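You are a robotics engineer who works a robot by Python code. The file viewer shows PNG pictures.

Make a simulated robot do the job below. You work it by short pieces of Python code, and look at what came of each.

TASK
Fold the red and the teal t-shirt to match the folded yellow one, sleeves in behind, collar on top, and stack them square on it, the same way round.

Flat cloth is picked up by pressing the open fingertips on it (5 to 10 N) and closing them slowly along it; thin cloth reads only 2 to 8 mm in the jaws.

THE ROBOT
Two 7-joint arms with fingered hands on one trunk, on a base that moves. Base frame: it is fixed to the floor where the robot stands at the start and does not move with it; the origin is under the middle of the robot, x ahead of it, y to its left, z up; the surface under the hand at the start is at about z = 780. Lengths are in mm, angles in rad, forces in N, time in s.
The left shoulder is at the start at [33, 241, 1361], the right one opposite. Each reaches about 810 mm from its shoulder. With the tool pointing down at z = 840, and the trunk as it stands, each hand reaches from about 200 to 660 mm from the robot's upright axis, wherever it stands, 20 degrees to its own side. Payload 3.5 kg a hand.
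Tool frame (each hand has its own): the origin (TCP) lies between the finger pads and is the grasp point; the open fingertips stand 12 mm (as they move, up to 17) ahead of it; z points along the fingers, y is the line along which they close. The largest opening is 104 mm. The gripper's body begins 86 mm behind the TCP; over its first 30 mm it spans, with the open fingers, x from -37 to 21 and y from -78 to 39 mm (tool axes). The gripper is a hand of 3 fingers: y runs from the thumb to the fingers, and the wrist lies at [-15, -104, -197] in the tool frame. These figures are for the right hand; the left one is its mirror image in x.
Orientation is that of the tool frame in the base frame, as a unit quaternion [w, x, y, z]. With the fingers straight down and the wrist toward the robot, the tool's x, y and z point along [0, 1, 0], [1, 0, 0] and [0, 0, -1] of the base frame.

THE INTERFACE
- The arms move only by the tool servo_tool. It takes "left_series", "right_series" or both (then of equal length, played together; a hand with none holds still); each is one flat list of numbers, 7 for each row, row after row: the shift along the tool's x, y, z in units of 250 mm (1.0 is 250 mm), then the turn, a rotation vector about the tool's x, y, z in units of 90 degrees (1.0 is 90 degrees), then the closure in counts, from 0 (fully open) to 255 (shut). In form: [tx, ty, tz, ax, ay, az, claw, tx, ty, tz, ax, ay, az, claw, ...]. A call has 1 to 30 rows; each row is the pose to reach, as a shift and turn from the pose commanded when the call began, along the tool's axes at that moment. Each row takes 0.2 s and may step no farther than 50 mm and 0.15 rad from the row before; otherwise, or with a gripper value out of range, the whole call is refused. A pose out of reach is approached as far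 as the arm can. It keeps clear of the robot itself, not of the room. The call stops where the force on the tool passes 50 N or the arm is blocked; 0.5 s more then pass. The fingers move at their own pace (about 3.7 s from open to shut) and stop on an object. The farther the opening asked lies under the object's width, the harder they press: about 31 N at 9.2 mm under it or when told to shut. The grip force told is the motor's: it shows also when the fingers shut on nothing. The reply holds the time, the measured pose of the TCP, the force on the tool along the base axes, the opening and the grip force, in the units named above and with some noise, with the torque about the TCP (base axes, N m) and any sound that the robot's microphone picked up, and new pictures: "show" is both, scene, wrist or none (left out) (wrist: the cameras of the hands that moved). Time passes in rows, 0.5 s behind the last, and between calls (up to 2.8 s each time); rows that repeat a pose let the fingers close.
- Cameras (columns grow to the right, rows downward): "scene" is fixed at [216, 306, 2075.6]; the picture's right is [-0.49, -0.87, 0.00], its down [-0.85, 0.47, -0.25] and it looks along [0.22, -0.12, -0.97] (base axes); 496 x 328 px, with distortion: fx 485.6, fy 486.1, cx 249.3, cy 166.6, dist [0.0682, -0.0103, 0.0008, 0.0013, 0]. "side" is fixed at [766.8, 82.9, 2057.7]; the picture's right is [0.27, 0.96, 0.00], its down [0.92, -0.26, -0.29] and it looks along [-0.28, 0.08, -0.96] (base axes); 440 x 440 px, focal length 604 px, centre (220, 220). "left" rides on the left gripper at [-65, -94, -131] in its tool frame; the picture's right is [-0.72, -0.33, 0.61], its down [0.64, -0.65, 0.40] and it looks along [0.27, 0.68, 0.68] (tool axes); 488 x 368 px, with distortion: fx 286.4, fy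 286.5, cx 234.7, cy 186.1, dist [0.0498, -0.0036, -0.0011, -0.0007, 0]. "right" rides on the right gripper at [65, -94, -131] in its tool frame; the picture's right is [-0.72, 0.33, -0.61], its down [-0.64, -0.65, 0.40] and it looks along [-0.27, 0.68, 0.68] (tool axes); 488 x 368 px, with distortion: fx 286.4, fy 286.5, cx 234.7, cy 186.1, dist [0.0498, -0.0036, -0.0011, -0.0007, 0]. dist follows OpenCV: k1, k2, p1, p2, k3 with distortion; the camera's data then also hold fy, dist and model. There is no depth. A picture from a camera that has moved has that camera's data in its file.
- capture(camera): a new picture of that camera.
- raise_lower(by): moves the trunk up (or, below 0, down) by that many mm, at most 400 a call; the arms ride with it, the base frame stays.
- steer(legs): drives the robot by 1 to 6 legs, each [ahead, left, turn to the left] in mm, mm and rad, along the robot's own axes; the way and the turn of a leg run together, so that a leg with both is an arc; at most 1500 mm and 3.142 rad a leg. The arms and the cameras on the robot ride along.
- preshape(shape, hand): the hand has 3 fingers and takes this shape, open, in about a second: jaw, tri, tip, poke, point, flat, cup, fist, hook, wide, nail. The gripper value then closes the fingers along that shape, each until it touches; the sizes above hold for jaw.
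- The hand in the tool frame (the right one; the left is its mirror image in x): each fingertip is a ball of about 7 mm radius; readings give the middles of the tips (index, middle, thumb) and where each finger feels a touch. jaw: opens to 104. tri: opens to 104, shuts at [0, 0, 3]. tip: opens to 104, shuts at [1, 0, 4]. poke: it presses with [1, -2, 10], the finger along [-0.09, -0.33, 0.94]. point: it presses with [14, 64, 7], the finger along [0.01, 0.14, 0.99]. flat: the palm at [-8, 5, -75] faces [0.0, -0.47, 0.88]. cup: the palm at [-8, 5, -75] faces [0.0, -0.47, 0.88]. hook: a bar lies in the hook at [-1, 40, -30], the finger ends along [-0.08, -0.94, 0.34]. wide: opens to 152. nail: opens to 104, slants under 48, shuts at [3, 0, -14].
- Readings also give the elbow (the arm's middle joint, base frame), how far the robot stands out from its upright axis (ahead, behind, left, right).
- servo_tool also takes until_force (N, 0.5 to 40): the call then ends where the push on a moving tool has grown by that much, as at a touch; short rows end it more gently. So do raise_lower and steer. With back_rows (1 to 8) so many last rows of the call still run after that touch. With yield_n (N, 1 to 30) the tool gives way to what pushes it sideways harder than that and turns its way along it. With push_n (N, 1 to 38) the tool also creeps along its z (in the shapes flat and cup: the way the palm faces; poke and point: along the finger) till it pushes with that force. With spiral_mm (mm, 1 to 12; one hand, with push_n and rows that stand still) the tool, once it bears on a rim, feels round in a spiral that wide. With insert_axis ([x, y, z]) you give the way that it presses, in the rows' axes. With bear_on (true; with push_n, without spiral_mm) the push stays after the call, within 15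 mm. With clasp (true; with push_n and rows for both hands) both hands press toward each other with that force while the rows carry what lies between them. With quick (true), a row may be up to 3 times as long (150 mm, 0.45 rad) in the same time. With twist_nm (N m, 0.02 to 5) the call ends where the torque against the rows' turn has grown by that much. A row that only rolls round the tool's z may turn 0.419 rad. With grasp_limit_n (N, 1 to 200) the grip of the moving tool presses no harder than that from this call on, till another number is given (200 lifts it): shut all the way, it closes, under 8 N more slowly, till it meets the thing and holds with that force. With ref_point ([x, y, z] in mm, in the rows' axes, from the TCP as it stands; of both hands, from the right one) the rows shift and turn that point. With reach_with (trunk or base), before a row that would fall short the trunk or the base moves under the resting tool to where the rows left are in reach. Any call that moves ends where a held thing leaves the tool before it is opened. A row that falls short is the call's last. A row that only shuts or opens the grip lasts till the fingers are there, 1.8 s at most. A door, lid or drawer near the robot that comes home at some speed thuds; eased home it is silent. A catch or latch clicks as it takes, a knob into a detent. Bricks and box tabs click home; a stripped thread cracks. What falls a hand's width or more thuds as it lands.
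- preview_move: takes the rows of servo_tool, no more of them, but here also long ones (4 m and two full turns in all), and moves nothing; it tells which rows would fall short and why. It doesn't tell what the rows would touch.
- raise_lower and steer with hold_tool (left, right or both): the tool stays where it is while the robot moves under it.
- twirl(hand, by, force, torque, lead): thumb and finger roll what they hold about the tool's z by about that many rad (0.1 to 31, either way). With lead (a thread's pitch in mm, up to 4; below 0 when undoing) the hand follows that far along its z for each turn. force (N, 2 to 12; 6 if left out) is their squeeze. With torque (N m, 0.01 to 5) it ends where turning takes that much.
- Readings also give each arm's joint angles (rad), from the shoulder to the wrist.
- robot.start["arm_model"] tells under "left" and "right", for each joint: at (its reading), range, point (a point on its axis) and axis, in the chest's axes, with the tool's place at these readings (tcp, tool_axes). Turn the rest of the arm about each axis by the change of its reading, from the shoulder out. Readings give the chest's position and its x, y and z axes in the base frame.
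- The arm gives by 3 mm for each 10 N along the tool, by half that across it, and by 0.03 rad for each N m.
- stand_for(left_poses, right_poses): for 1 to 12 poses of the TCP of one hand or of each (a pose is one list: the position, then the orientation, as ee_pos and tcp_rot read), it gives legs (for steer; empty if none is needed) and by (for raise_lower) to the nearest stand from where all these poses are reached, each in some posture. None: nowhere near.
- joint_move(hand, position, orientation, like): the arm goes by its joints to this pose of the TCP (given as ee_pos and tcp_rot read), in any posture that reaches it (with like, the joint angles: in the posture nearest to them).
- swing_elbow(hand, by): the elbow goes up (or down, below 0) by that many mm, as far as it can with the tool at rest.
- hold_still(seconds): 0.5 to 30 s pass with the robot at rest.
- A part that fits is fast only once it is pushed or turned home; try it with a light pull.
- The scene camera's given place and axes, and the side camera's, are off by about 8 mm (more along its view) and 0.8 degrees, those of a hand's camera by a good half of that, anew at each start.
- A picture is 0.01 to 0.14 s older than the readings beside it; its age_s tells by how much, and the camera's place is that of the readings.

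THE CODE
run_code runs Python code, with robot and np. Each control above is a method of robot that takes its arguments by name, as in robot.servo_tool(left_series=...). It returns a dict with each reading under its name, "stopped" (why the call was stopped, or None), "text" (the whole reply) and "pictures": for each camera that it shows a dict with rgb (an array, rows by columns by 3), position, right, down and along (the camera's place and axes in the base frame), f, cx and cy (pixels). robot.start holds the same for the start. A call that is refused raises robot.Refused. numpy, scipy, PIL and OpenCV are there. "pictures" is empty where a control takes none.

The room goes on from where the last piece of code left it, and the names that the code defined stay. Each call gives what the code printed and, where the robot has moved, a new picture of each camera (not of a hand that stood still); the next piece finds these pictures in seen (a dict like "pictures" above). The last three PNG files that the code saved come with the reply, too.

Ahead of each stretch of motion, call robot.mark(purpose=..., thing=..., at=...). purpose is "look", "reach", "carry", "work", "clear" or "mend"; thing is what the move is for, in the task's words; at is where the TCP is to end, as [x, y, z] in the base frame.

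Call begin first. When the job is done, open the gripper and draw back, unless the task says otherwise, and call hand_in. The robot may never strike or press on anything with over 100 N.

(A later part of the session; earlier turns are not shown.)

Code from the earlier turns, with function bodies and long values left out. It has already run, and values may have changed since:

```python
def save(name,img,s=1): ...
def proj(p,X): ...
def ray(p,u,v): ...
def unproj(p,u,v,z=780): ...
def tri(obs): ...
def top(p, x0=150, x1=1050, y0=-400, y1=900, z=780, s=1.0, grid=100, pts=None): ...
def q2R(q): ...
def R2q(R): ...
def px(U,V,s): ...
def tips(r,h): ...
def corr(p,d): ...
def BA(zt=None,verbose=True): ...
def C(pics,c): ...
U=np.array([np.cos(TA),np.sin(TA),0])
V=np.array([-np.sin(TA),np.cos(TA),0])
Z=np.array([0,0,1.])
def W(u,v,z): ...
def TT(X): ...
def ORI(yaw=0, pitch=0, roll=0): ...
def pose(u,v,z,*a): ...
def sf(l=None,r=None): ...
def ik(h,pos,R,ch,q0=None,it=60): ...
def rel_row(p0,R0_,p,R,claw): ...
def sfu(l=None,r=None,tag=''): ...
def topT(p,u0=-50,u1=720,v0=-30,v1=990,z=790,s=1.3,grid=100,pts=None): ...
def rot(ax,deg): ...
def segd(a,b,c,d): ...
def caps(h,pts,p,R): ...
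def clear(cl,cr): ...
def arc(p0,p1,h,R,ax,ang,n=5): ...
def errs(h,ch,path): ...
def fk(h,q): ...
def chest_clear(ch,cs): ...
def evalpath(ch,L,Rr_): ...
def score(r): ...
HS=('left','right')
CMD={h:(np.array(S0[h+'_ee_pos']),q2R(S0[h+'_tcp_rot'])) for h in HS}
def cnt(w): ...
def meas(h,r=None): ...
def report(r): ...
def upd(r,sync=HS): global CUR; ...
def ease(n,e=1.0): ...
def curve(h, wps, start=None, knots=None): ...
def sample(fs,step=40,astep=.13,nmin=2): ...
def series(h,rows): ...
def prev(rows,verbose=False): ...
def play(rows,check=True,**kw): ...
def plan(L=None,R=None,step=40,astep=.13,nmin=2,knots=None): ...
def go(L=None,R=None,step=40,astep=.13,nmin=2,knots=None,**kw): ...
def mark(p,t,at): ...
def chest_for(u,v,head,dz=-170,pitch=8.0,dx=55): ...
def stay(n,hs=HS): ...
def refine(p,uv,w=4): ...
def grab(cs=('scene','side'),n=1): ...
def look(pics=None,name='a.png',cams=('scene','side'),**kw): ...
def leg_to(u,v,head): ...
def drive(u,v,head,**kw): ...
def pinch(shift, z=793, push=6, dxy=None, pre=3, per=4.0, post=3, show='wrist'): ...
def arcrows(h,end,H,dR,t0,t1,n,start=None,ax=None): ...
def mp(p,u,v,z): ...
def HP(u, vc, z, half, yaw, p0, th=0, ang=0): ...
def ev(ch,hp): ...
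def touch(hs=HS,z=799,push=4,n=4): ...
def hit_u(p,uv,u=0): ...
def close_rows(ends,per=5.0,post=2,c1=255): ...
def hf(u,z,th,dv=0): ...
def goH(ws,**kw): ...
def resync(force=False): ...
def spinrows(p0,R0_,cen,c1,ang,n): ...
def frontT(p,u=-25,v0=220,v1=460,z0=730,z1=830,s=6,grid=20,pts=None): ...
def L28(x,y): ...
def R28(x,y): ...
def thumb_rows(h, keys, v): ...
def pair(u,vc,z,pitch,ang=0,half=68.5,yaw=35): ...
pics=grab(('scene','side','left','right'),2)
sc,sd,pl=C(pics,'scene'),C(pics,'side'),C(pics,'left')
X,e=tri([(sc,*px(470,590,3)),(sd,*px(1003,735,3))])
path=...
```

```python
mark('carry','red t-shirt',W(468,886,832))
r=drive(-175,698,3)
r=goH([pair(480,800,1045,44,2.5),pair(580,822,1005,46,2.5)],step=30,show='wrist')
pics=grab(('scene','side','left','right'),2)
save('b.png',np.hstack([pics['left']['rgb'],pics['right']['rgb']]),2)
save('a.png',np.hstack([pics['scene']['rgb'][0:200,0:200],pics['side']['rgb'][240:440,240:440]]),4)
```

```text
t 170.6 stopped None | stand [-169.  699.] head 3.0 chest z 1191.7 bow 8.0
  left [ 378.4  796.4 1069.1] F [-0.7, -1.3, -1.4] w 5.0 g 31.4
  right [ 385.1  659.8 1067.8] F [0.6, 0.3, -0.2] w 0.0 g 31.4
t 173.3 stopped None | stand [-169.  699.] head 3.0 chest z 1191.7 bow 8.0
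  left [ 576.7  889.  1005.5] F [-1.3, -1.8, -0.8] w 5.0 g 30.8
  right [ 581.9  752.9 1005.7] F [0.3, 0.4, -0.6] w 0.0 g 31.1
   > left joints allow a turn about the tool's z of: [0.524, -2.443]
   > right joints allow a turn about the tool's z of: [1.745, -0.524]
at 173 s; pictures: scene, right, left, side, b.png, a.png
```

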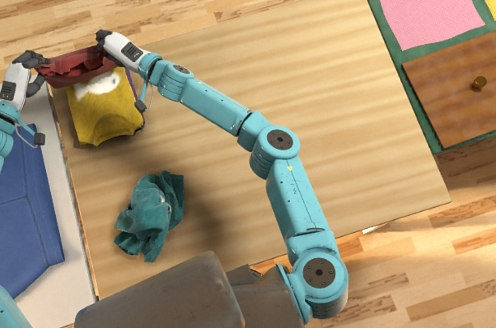

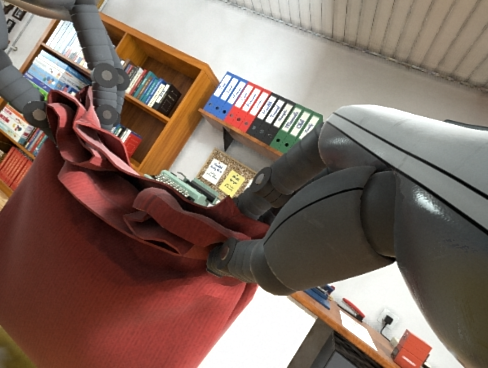

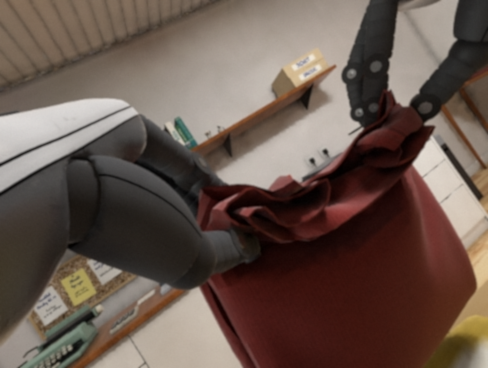

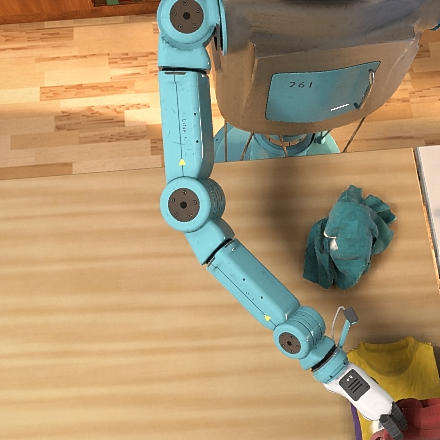

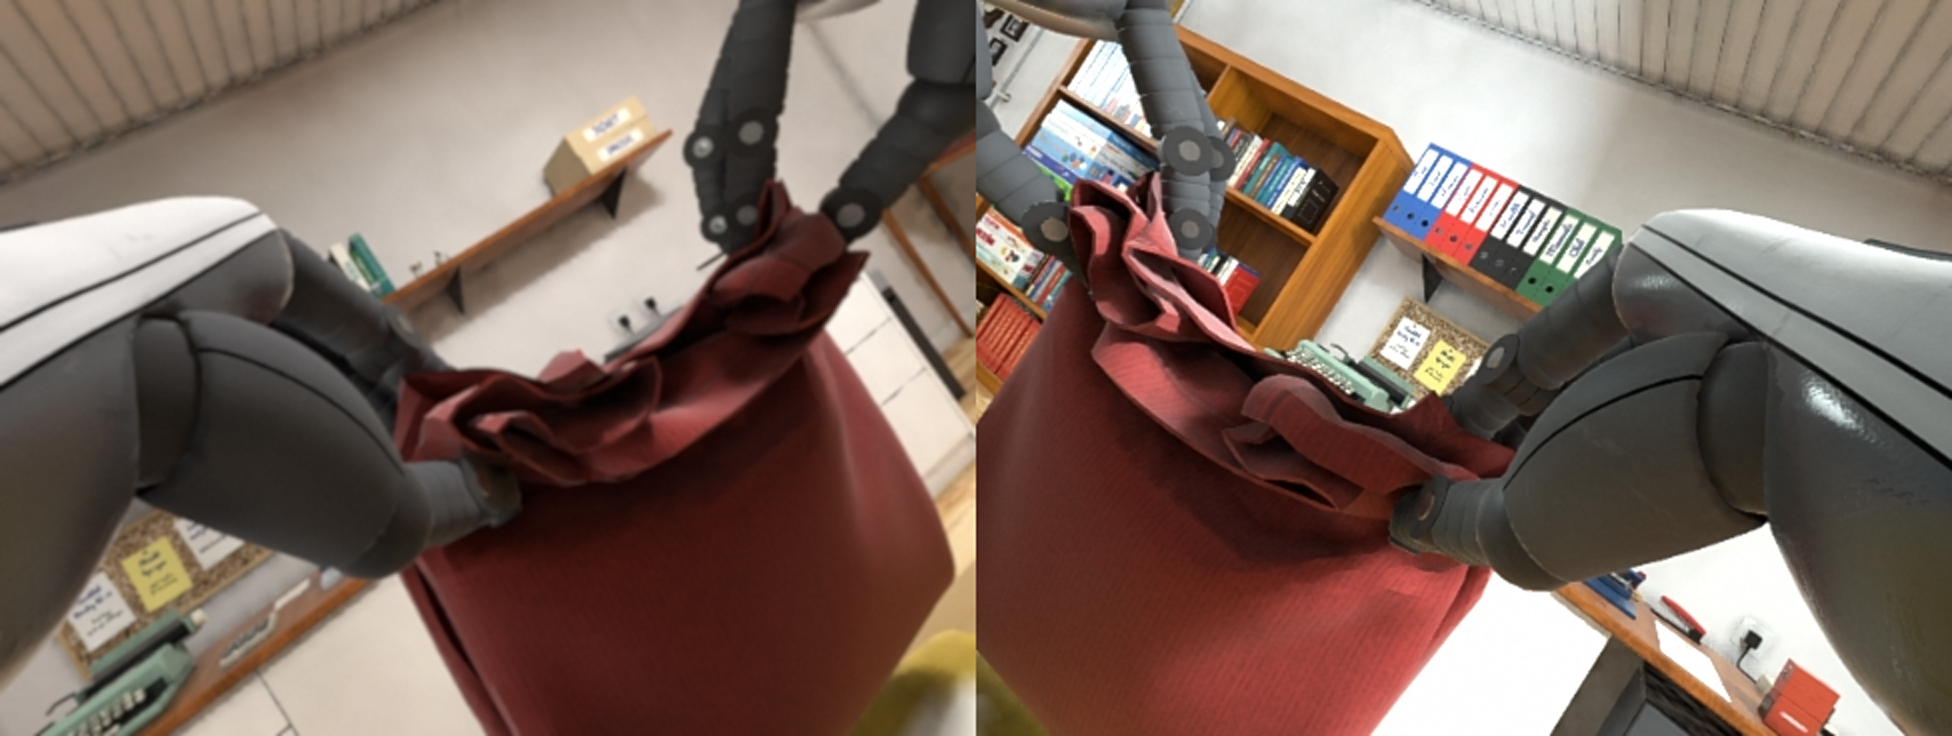

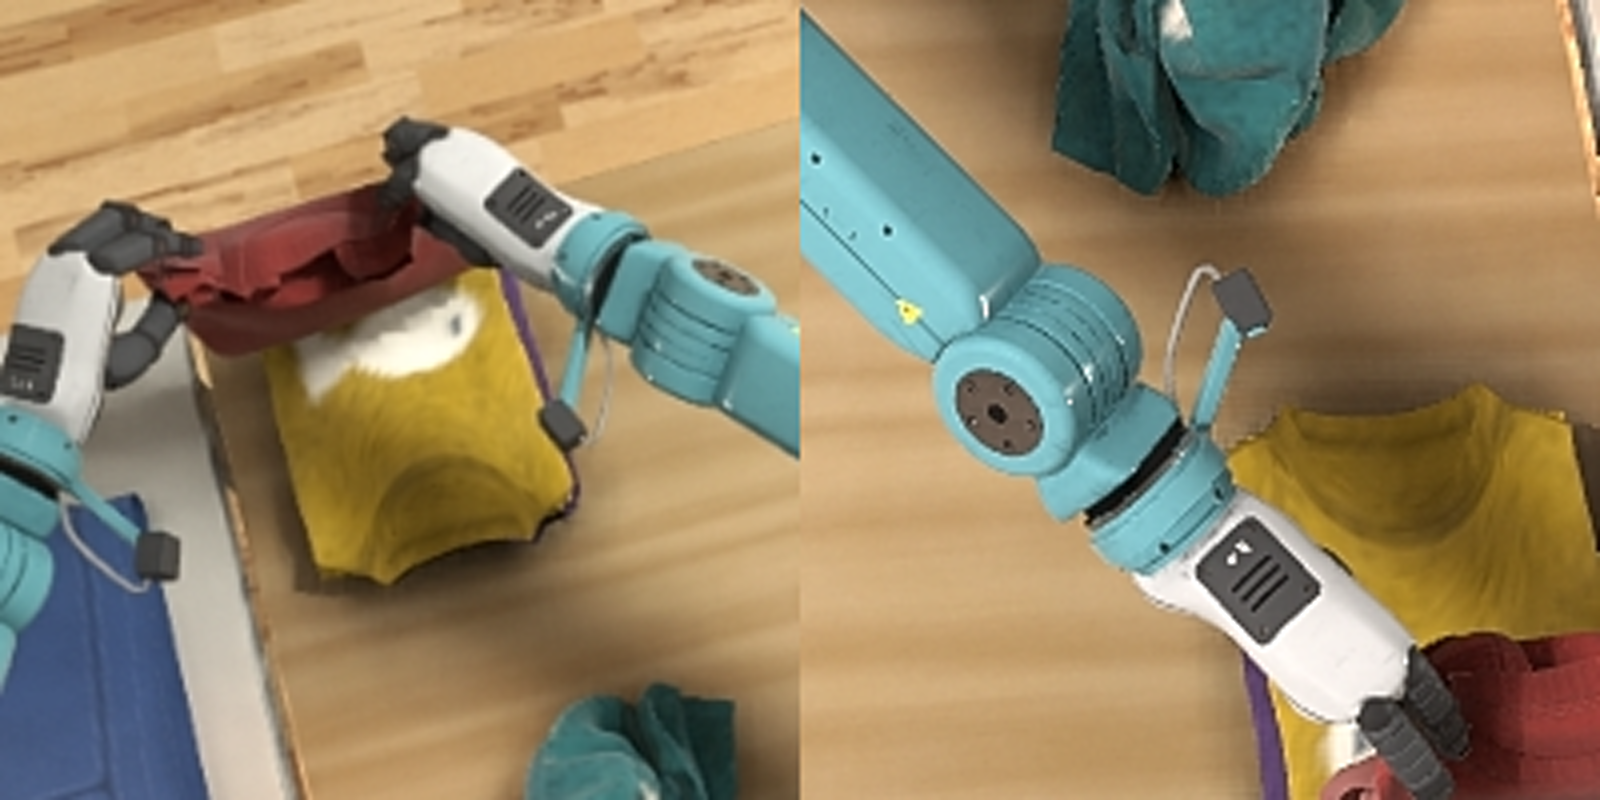

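```python
resync(True)
r=goH([pair(580,818,984,46,1),pair(560,818,945,46,1),pair(520,818,893,46,1),pair(486,817,852,46,.5)],step=18,show='wrist')
pics=grab(('scene','side','left','right'),2)
look(pics,u0=390,u1=700,v0=670,v1=970,z=825,s=2.8,grid=20)
save('b.png',np.hstack([pics['left']['rgb'],pics['right']['rgb']]),2)
```

```text
t 177.0 stopped None | stand [-169.  699.] head 3.0 chest z 1191.8 bow 8.0
  left [485.5 885.2 852.1] F [-1.0, -2.0, -0.2] w 5.0 g 30.7
  right [486.9 748.7 852. ] F [0.8, 0.3, 0.5] w 0.0 g 30.7
   > left joints allow a turn about the tool's z of: [0.873, -1.222]
   > right joints allow a turn about the tool's z of: [0.349, -1.396]
at 177 s; pictures: scene, right, left, side, a.png, b.png
```

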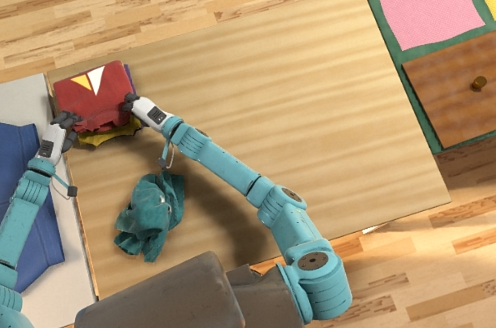

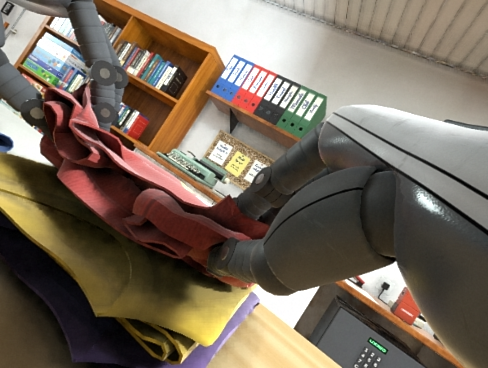

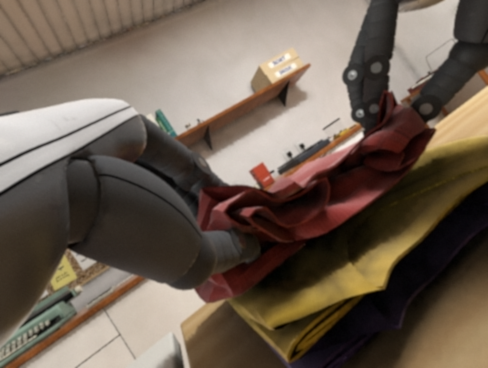

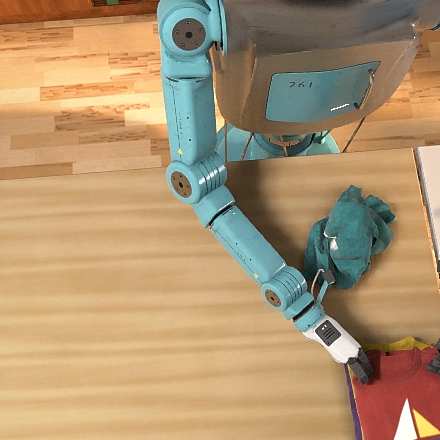

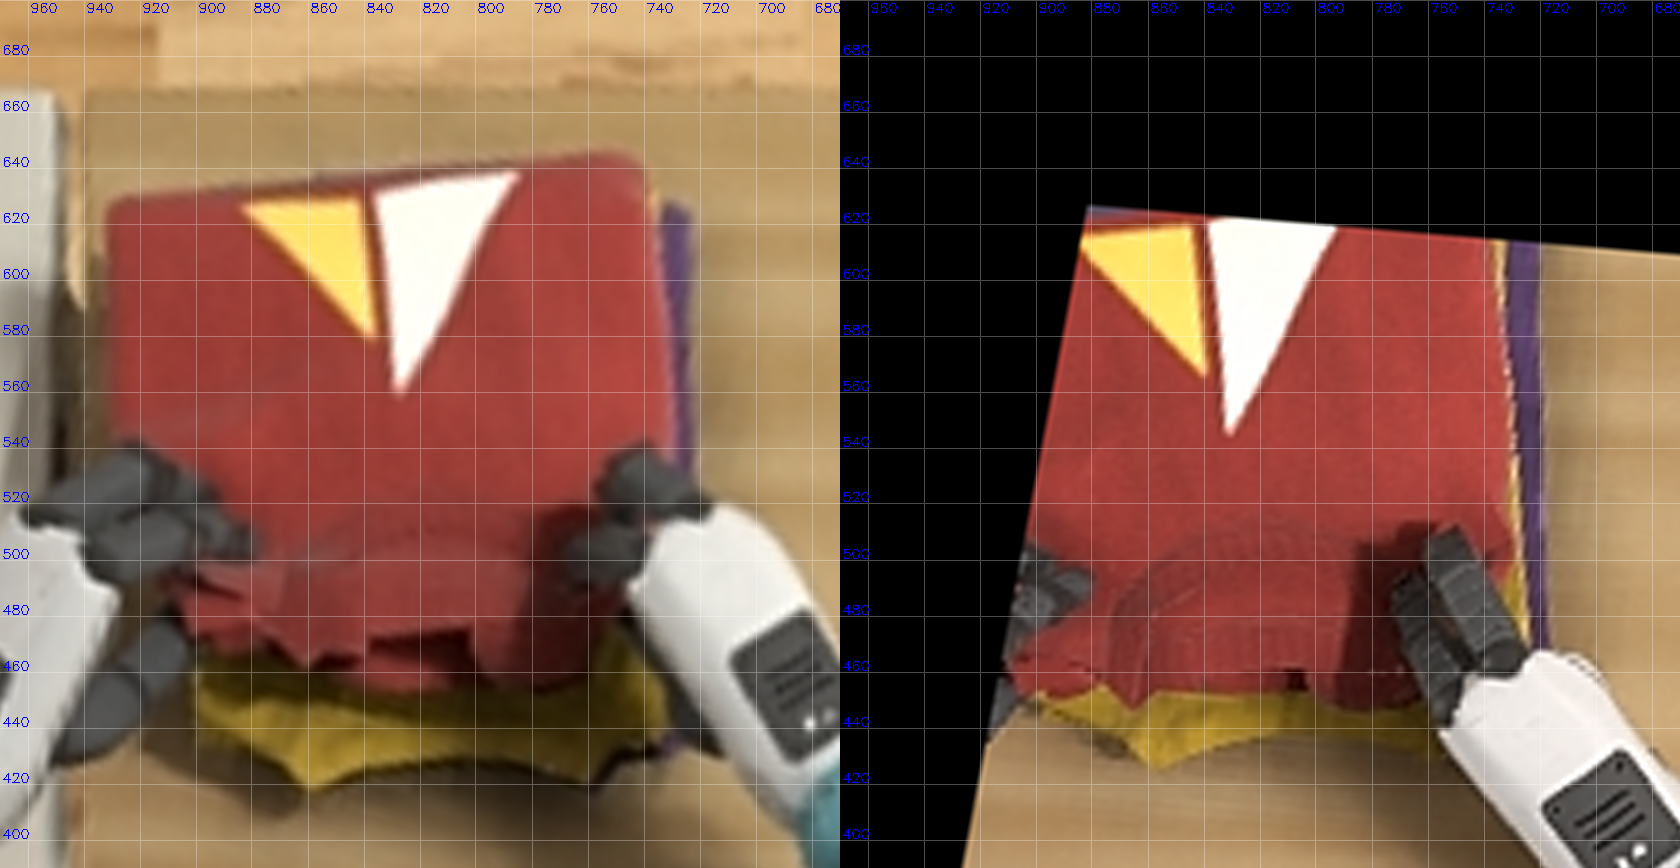

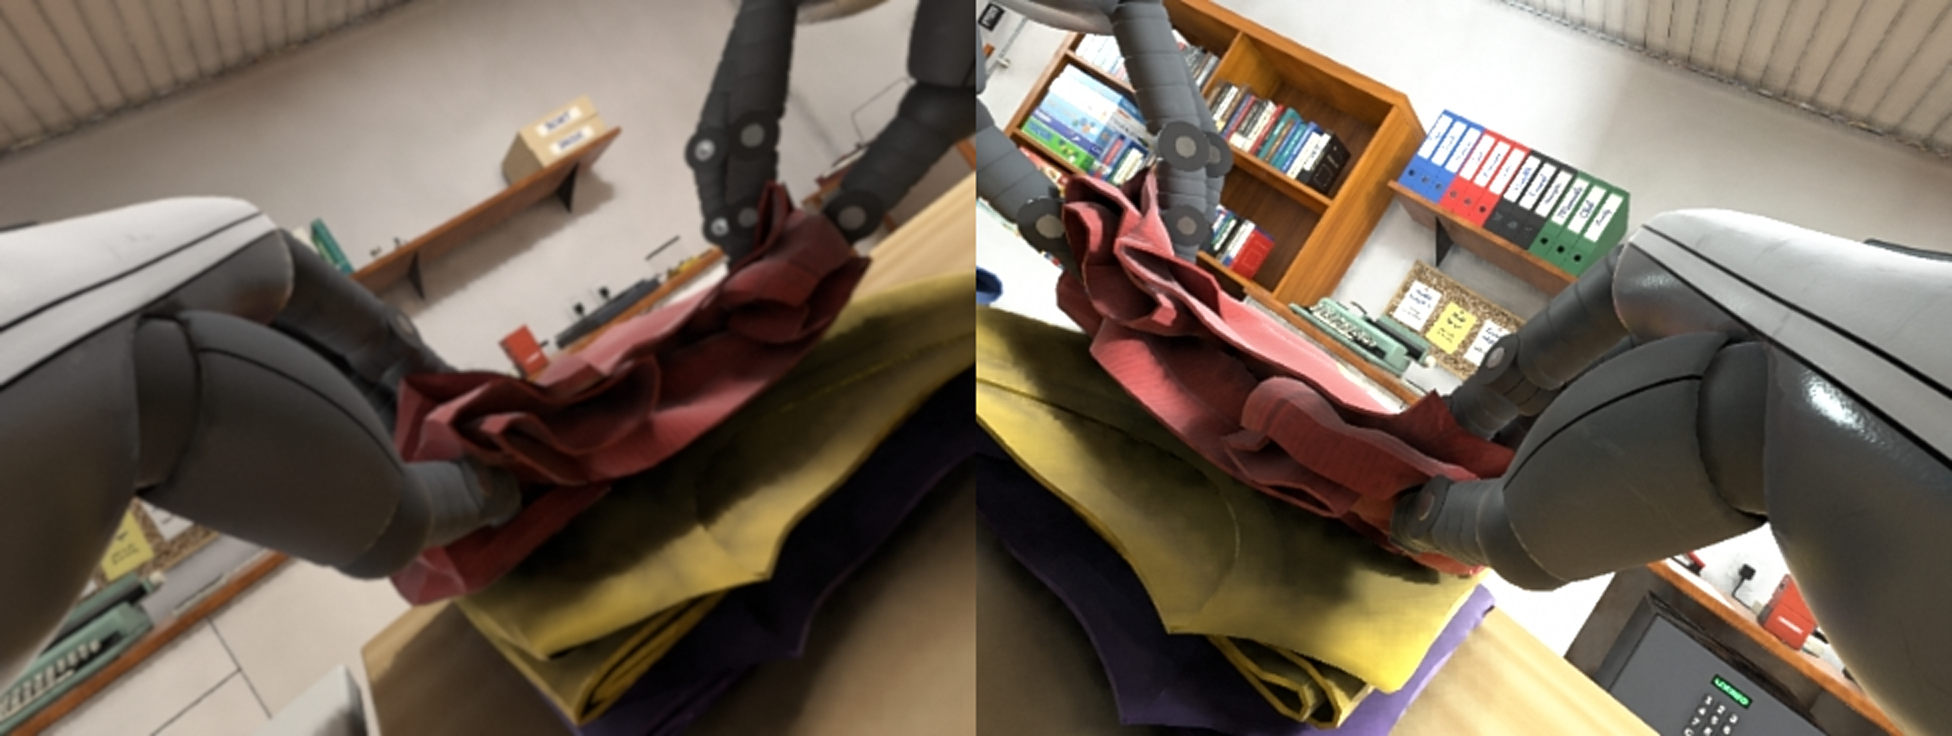

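```python
resync(True)
r=goH([pair(480,815,846,47,-2),pair(475,814,834,48,-3)],step=6,show='wrist')
pics=grab(('scene','side','left','right'),2)
look(pics,u0=390,u1=700,v0=670,v1=970,z=830,s=2.8,grid=20)
save('b.png',np.hstack([pics['left']['rgb'],pics['right']['rgb']]),2)
```

```text
t 178.8 stopped None | stand [-169.  699.] head 3.0 chest z 1191.9 bow 7.9
  left [477.9 882.3 837.6] F [-1.3, -1.7, 6.2] w 4.7 g 30.4
  right [471.9 745.9 838.7] F [2.0, 0.7, 6.0] w 0.0 g 30.9
   > right_touch: [-, -, [2.4, -14.9, 13.1]]
   > left joints allow a turn about the tool's z of: [0.524, -1.222]
   > right joints allow a turn about the tool's z of: [0.175, -5.236]
at 179 s; pictures: scene, right, left, side, a.png, b.png
```

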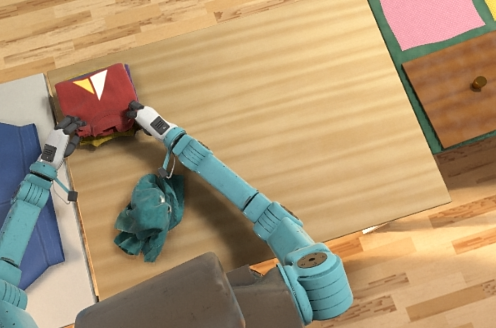

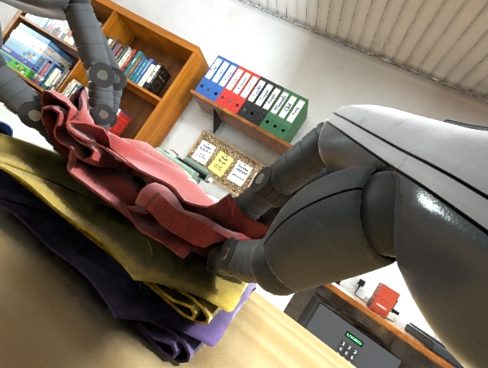

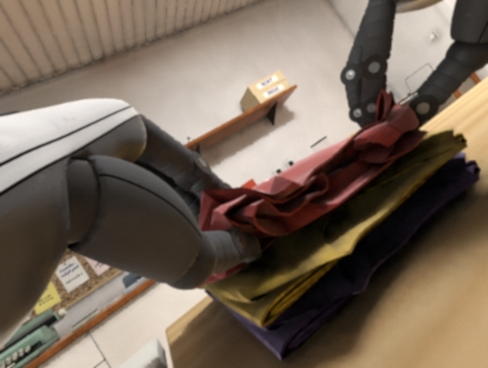

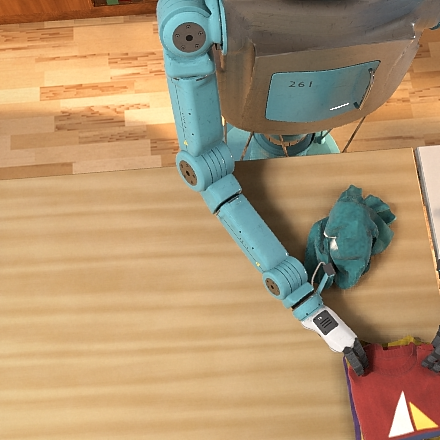

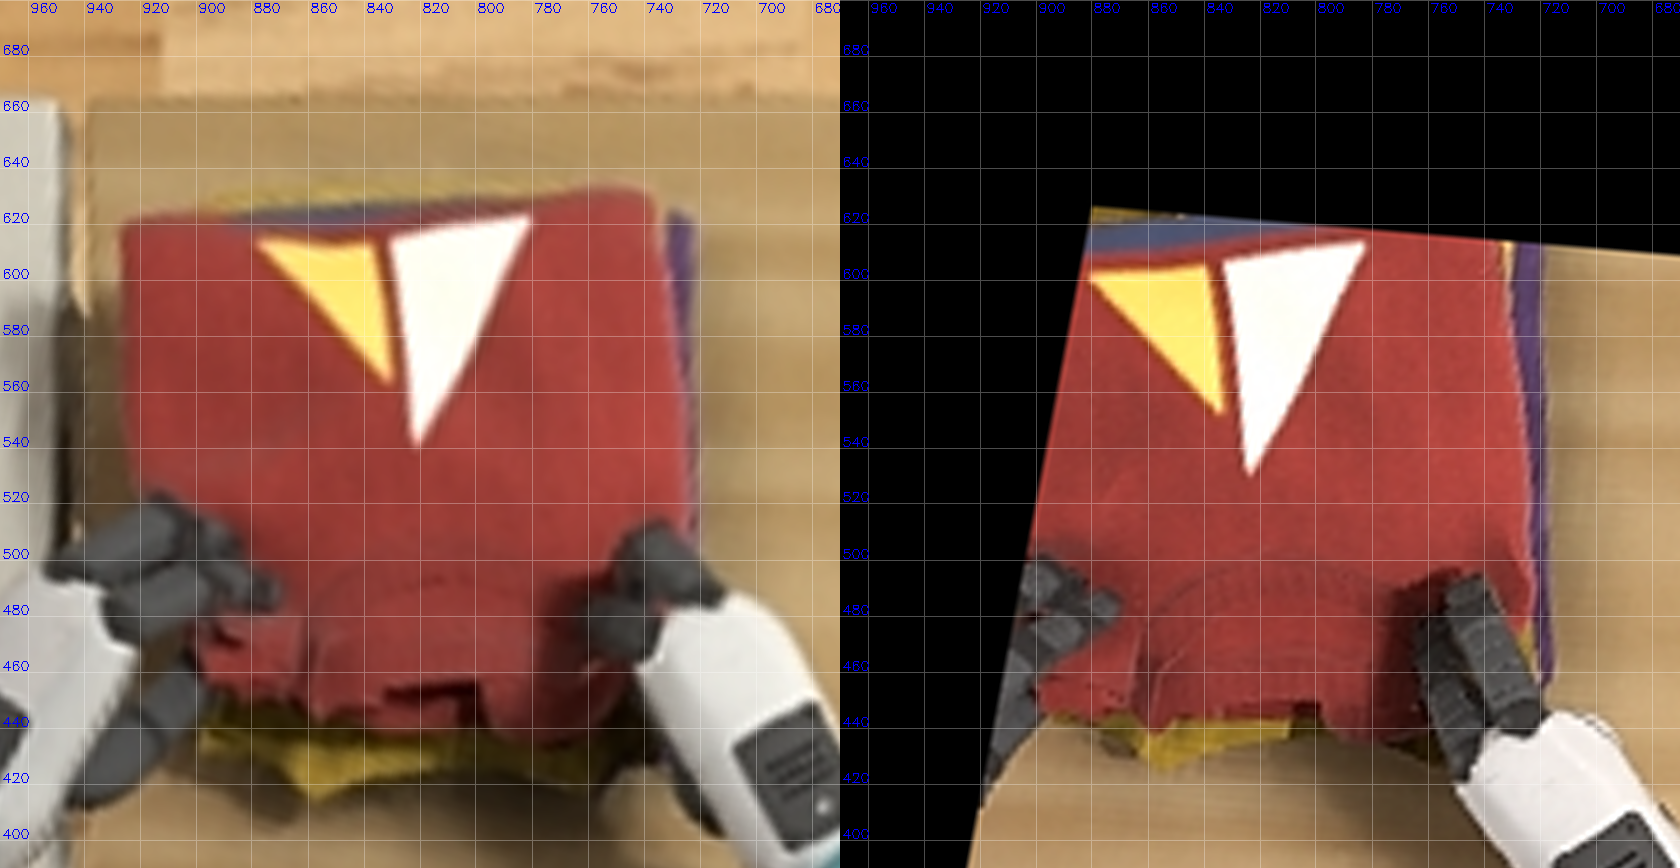

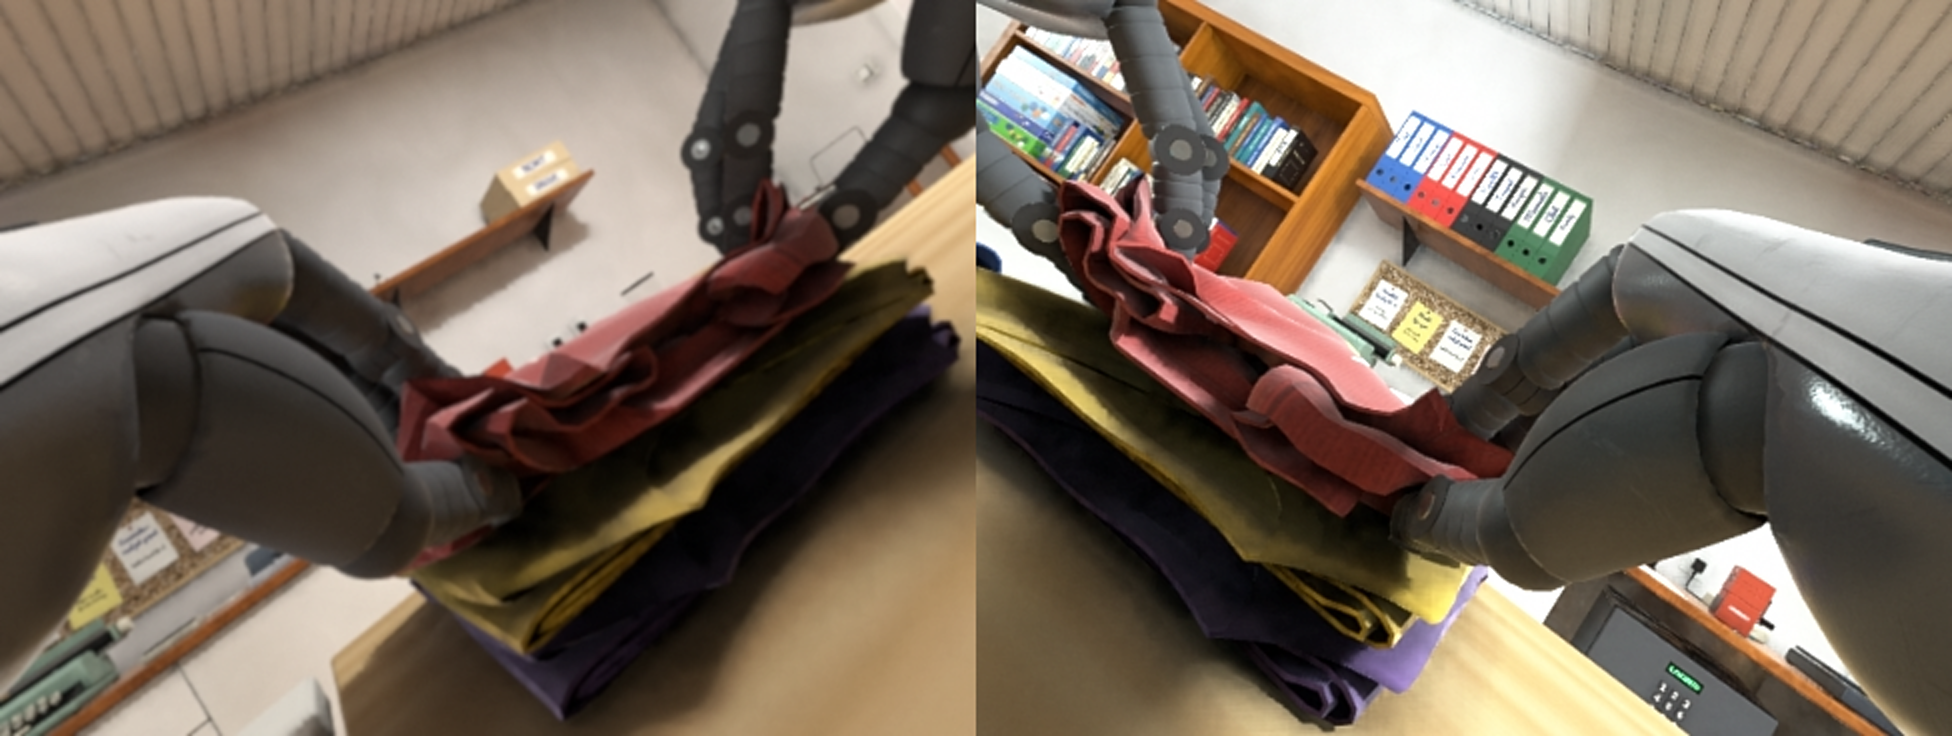

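```python
mark('clear','red t-shirt',W(400,950,900))
def release_rows(wopen=22,back=48,dz=2.5):
    rows={}
    for h,sg in(('left',1),('right',-1)):
        p,R=meas(h)[0],CMD[h][1]; t0=p+R@np.array([0,-8,3])+Z*dz; d=(-.72*U+sg*.69*V); out=[]
        for i in range(1,5):
            w=wopen*i/4; out.append((t0-R@np.array([0,-(max(w,2)/2+7),3]),R,cnt(w)))
        for s in ease(6):
            out.append((t0+d*back*s+Z*2*s-R@np.array([0,-(wopen/2+7),3]),R,cnt(wopen)))
        rows[h]=out
    return rows
rows=release_rows()
up=sample({'left':curve('left',[(W(400,950,905),ORI(-40,25))],start=rows['left'][-1]),'right':curve('right',[(W(390,660,905),ORI(45,20))],start=rows['right'][-1])},step=25)
r=play({h:rows[h]+up[h] for h in HS},show='wrist')
pics=grab(('scene','side','left','right'),3)
look(pics,u0=390,u1=700,v0=670,v1=970,z=835,s=2.8,grid=20)
save('b.png',np.hstack([pics['left']['rgb'],pics['right']['rgb']]),2)
```

```text
t 183.3 stopped None | stand [-169.  699.] head 3.0 chest z 1191.8 bow 8.0
  left [399.4 951.3 904.8] F [-0.3, -0.8, -1.3] w 20.5 g 0.1
  right [390.  659.9 904.5] F [0.0, 0.2, -0.3] w 21.6 g 0.0
   > left joints allow a turn about the tool's z of: [5.236, -3.142]
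   > right joints allow a turn about the tool's z of: [2.094, -3.142]
at 183 s; pictures: scene, right, left, side, a.png, b.png
```

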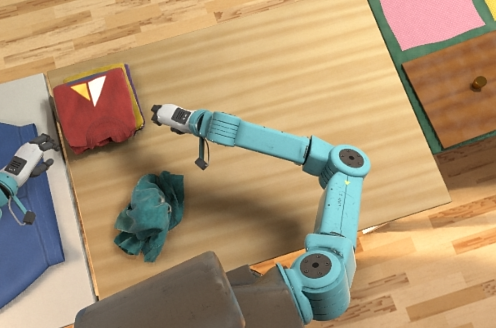

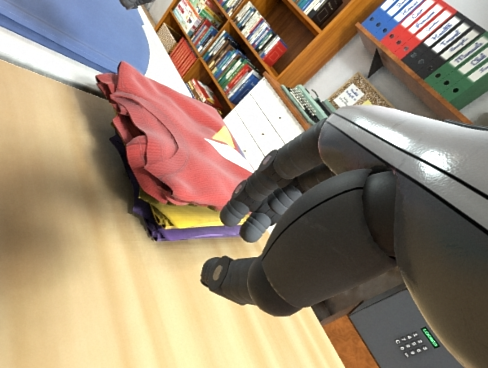

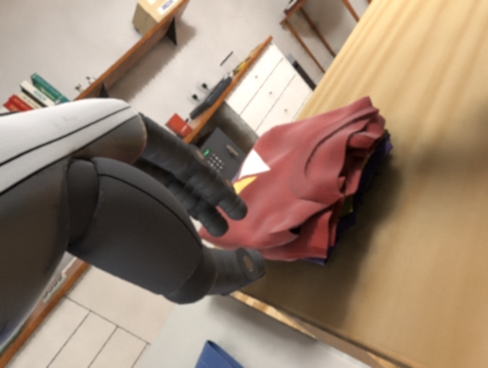

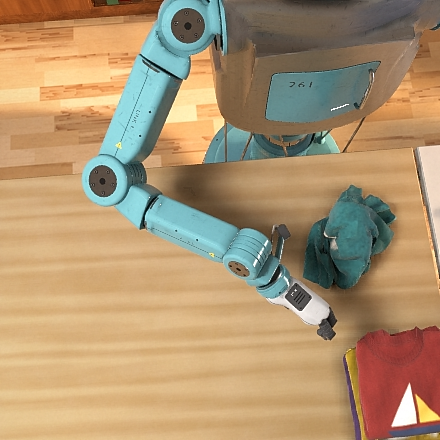

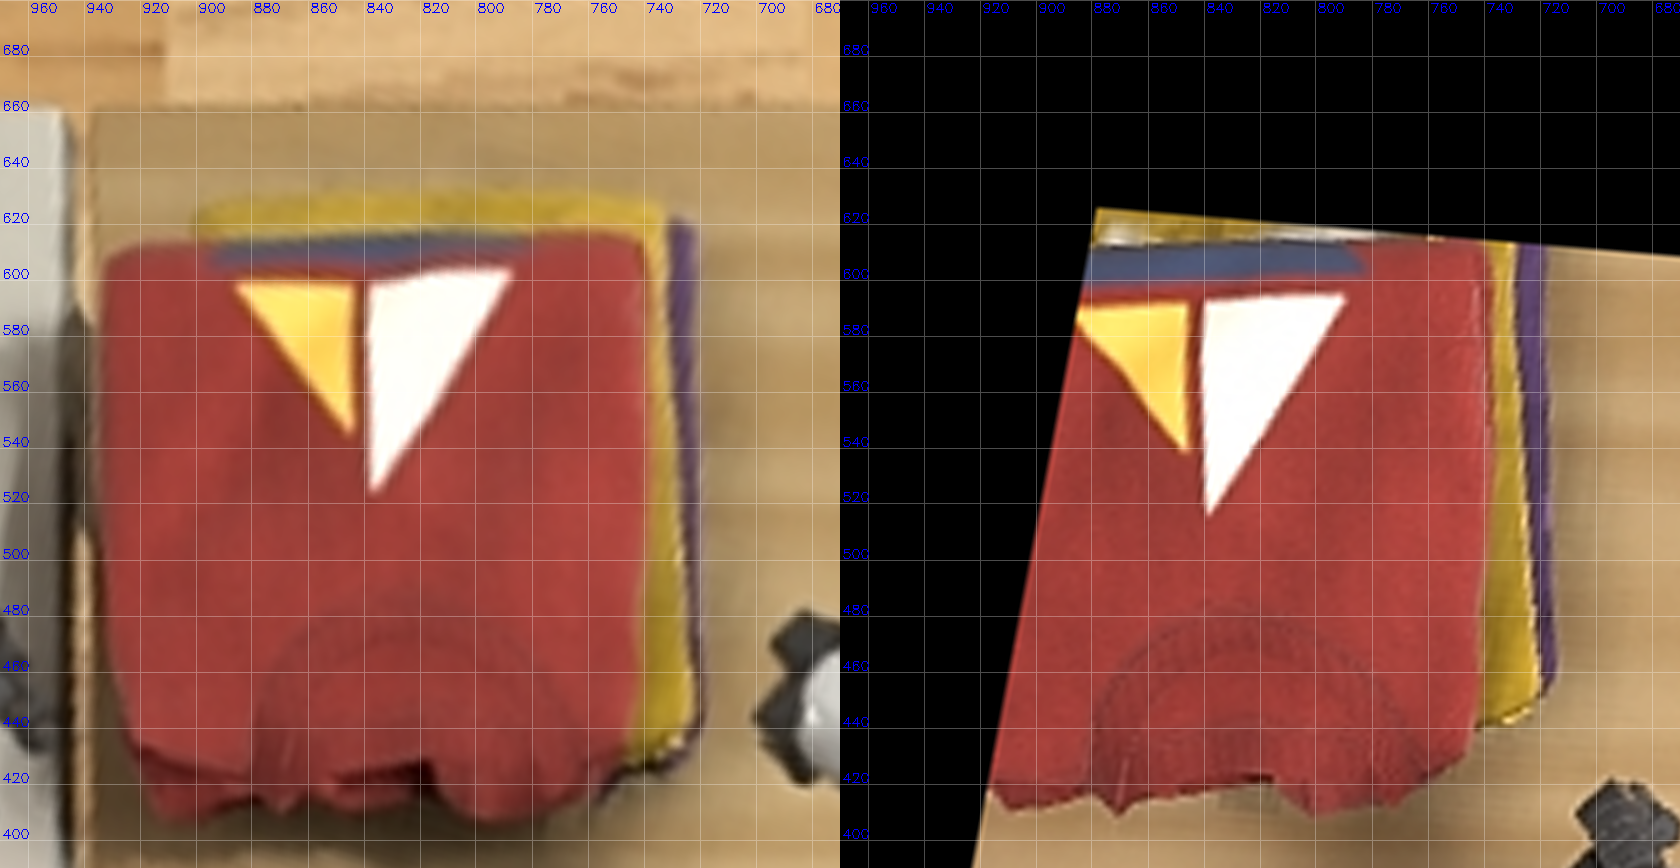

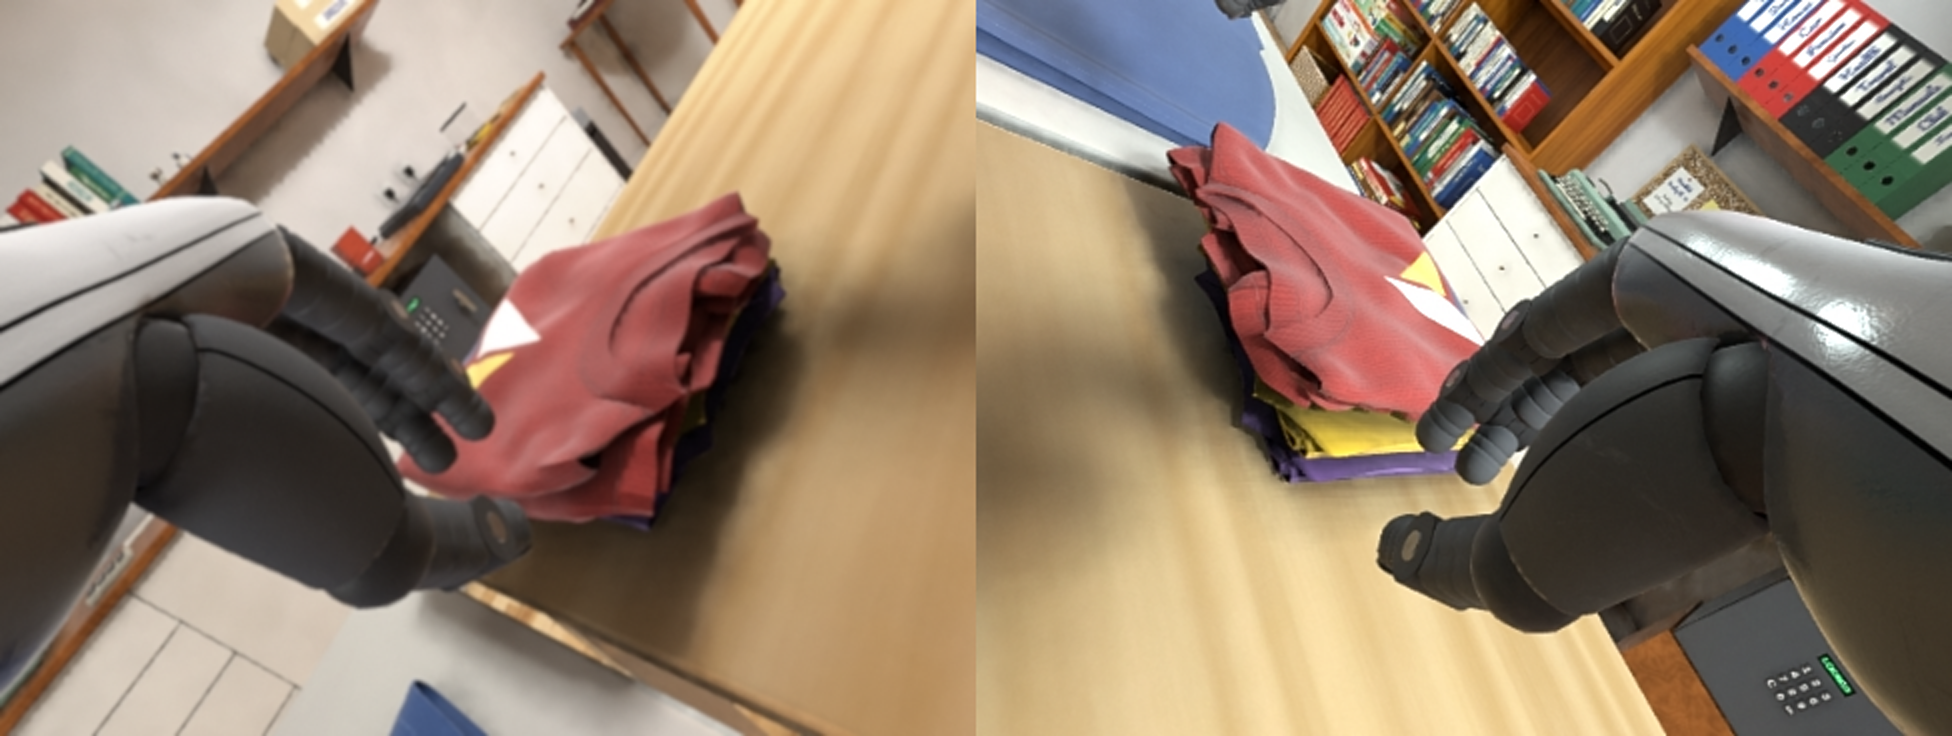

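```python
pl,pr,sc,sd=[C(pics,c) for c in('left','right','scene','side')]
for nm,a,b in(('hem L',(655,515),(194,152)),('shoulder L',(598,459),(242,124)),('shoulder R',(738,193),(400,412)),('collar L',(688,393),(218,190))):
    X,e=tri([(pl,*px(*a,2)),(pr,*px(*b,2))]); print(nm,TT(X).round(),e)
save('a.png',np.vstack([frontT(p,418,700,960,775,865,s=6) for p in(pl,pr)]))
save('b.png',np.hstack([pics['left']['rgb'][80:290,180:420],pics['right']['rgb'][50:260,70:310]]),4)
```

```text
hem L [412. 915. 826.] [array([-1.1, -0.5]), array([-0.7,  0.2])]
shoulder L [421. 910. 855.] [array([-2.8, -1.4]), array([-2. ,  0.7])]
shoulder R [448. 727. 843.] [array([-6.7, -2.7]), array([-7.3,  3.3])]
collar L [407. 868. 839.] [array([1. , 0.4]), array([ 0.8, -0.3])]
at 183 s; pictures: a.png, b.png
```

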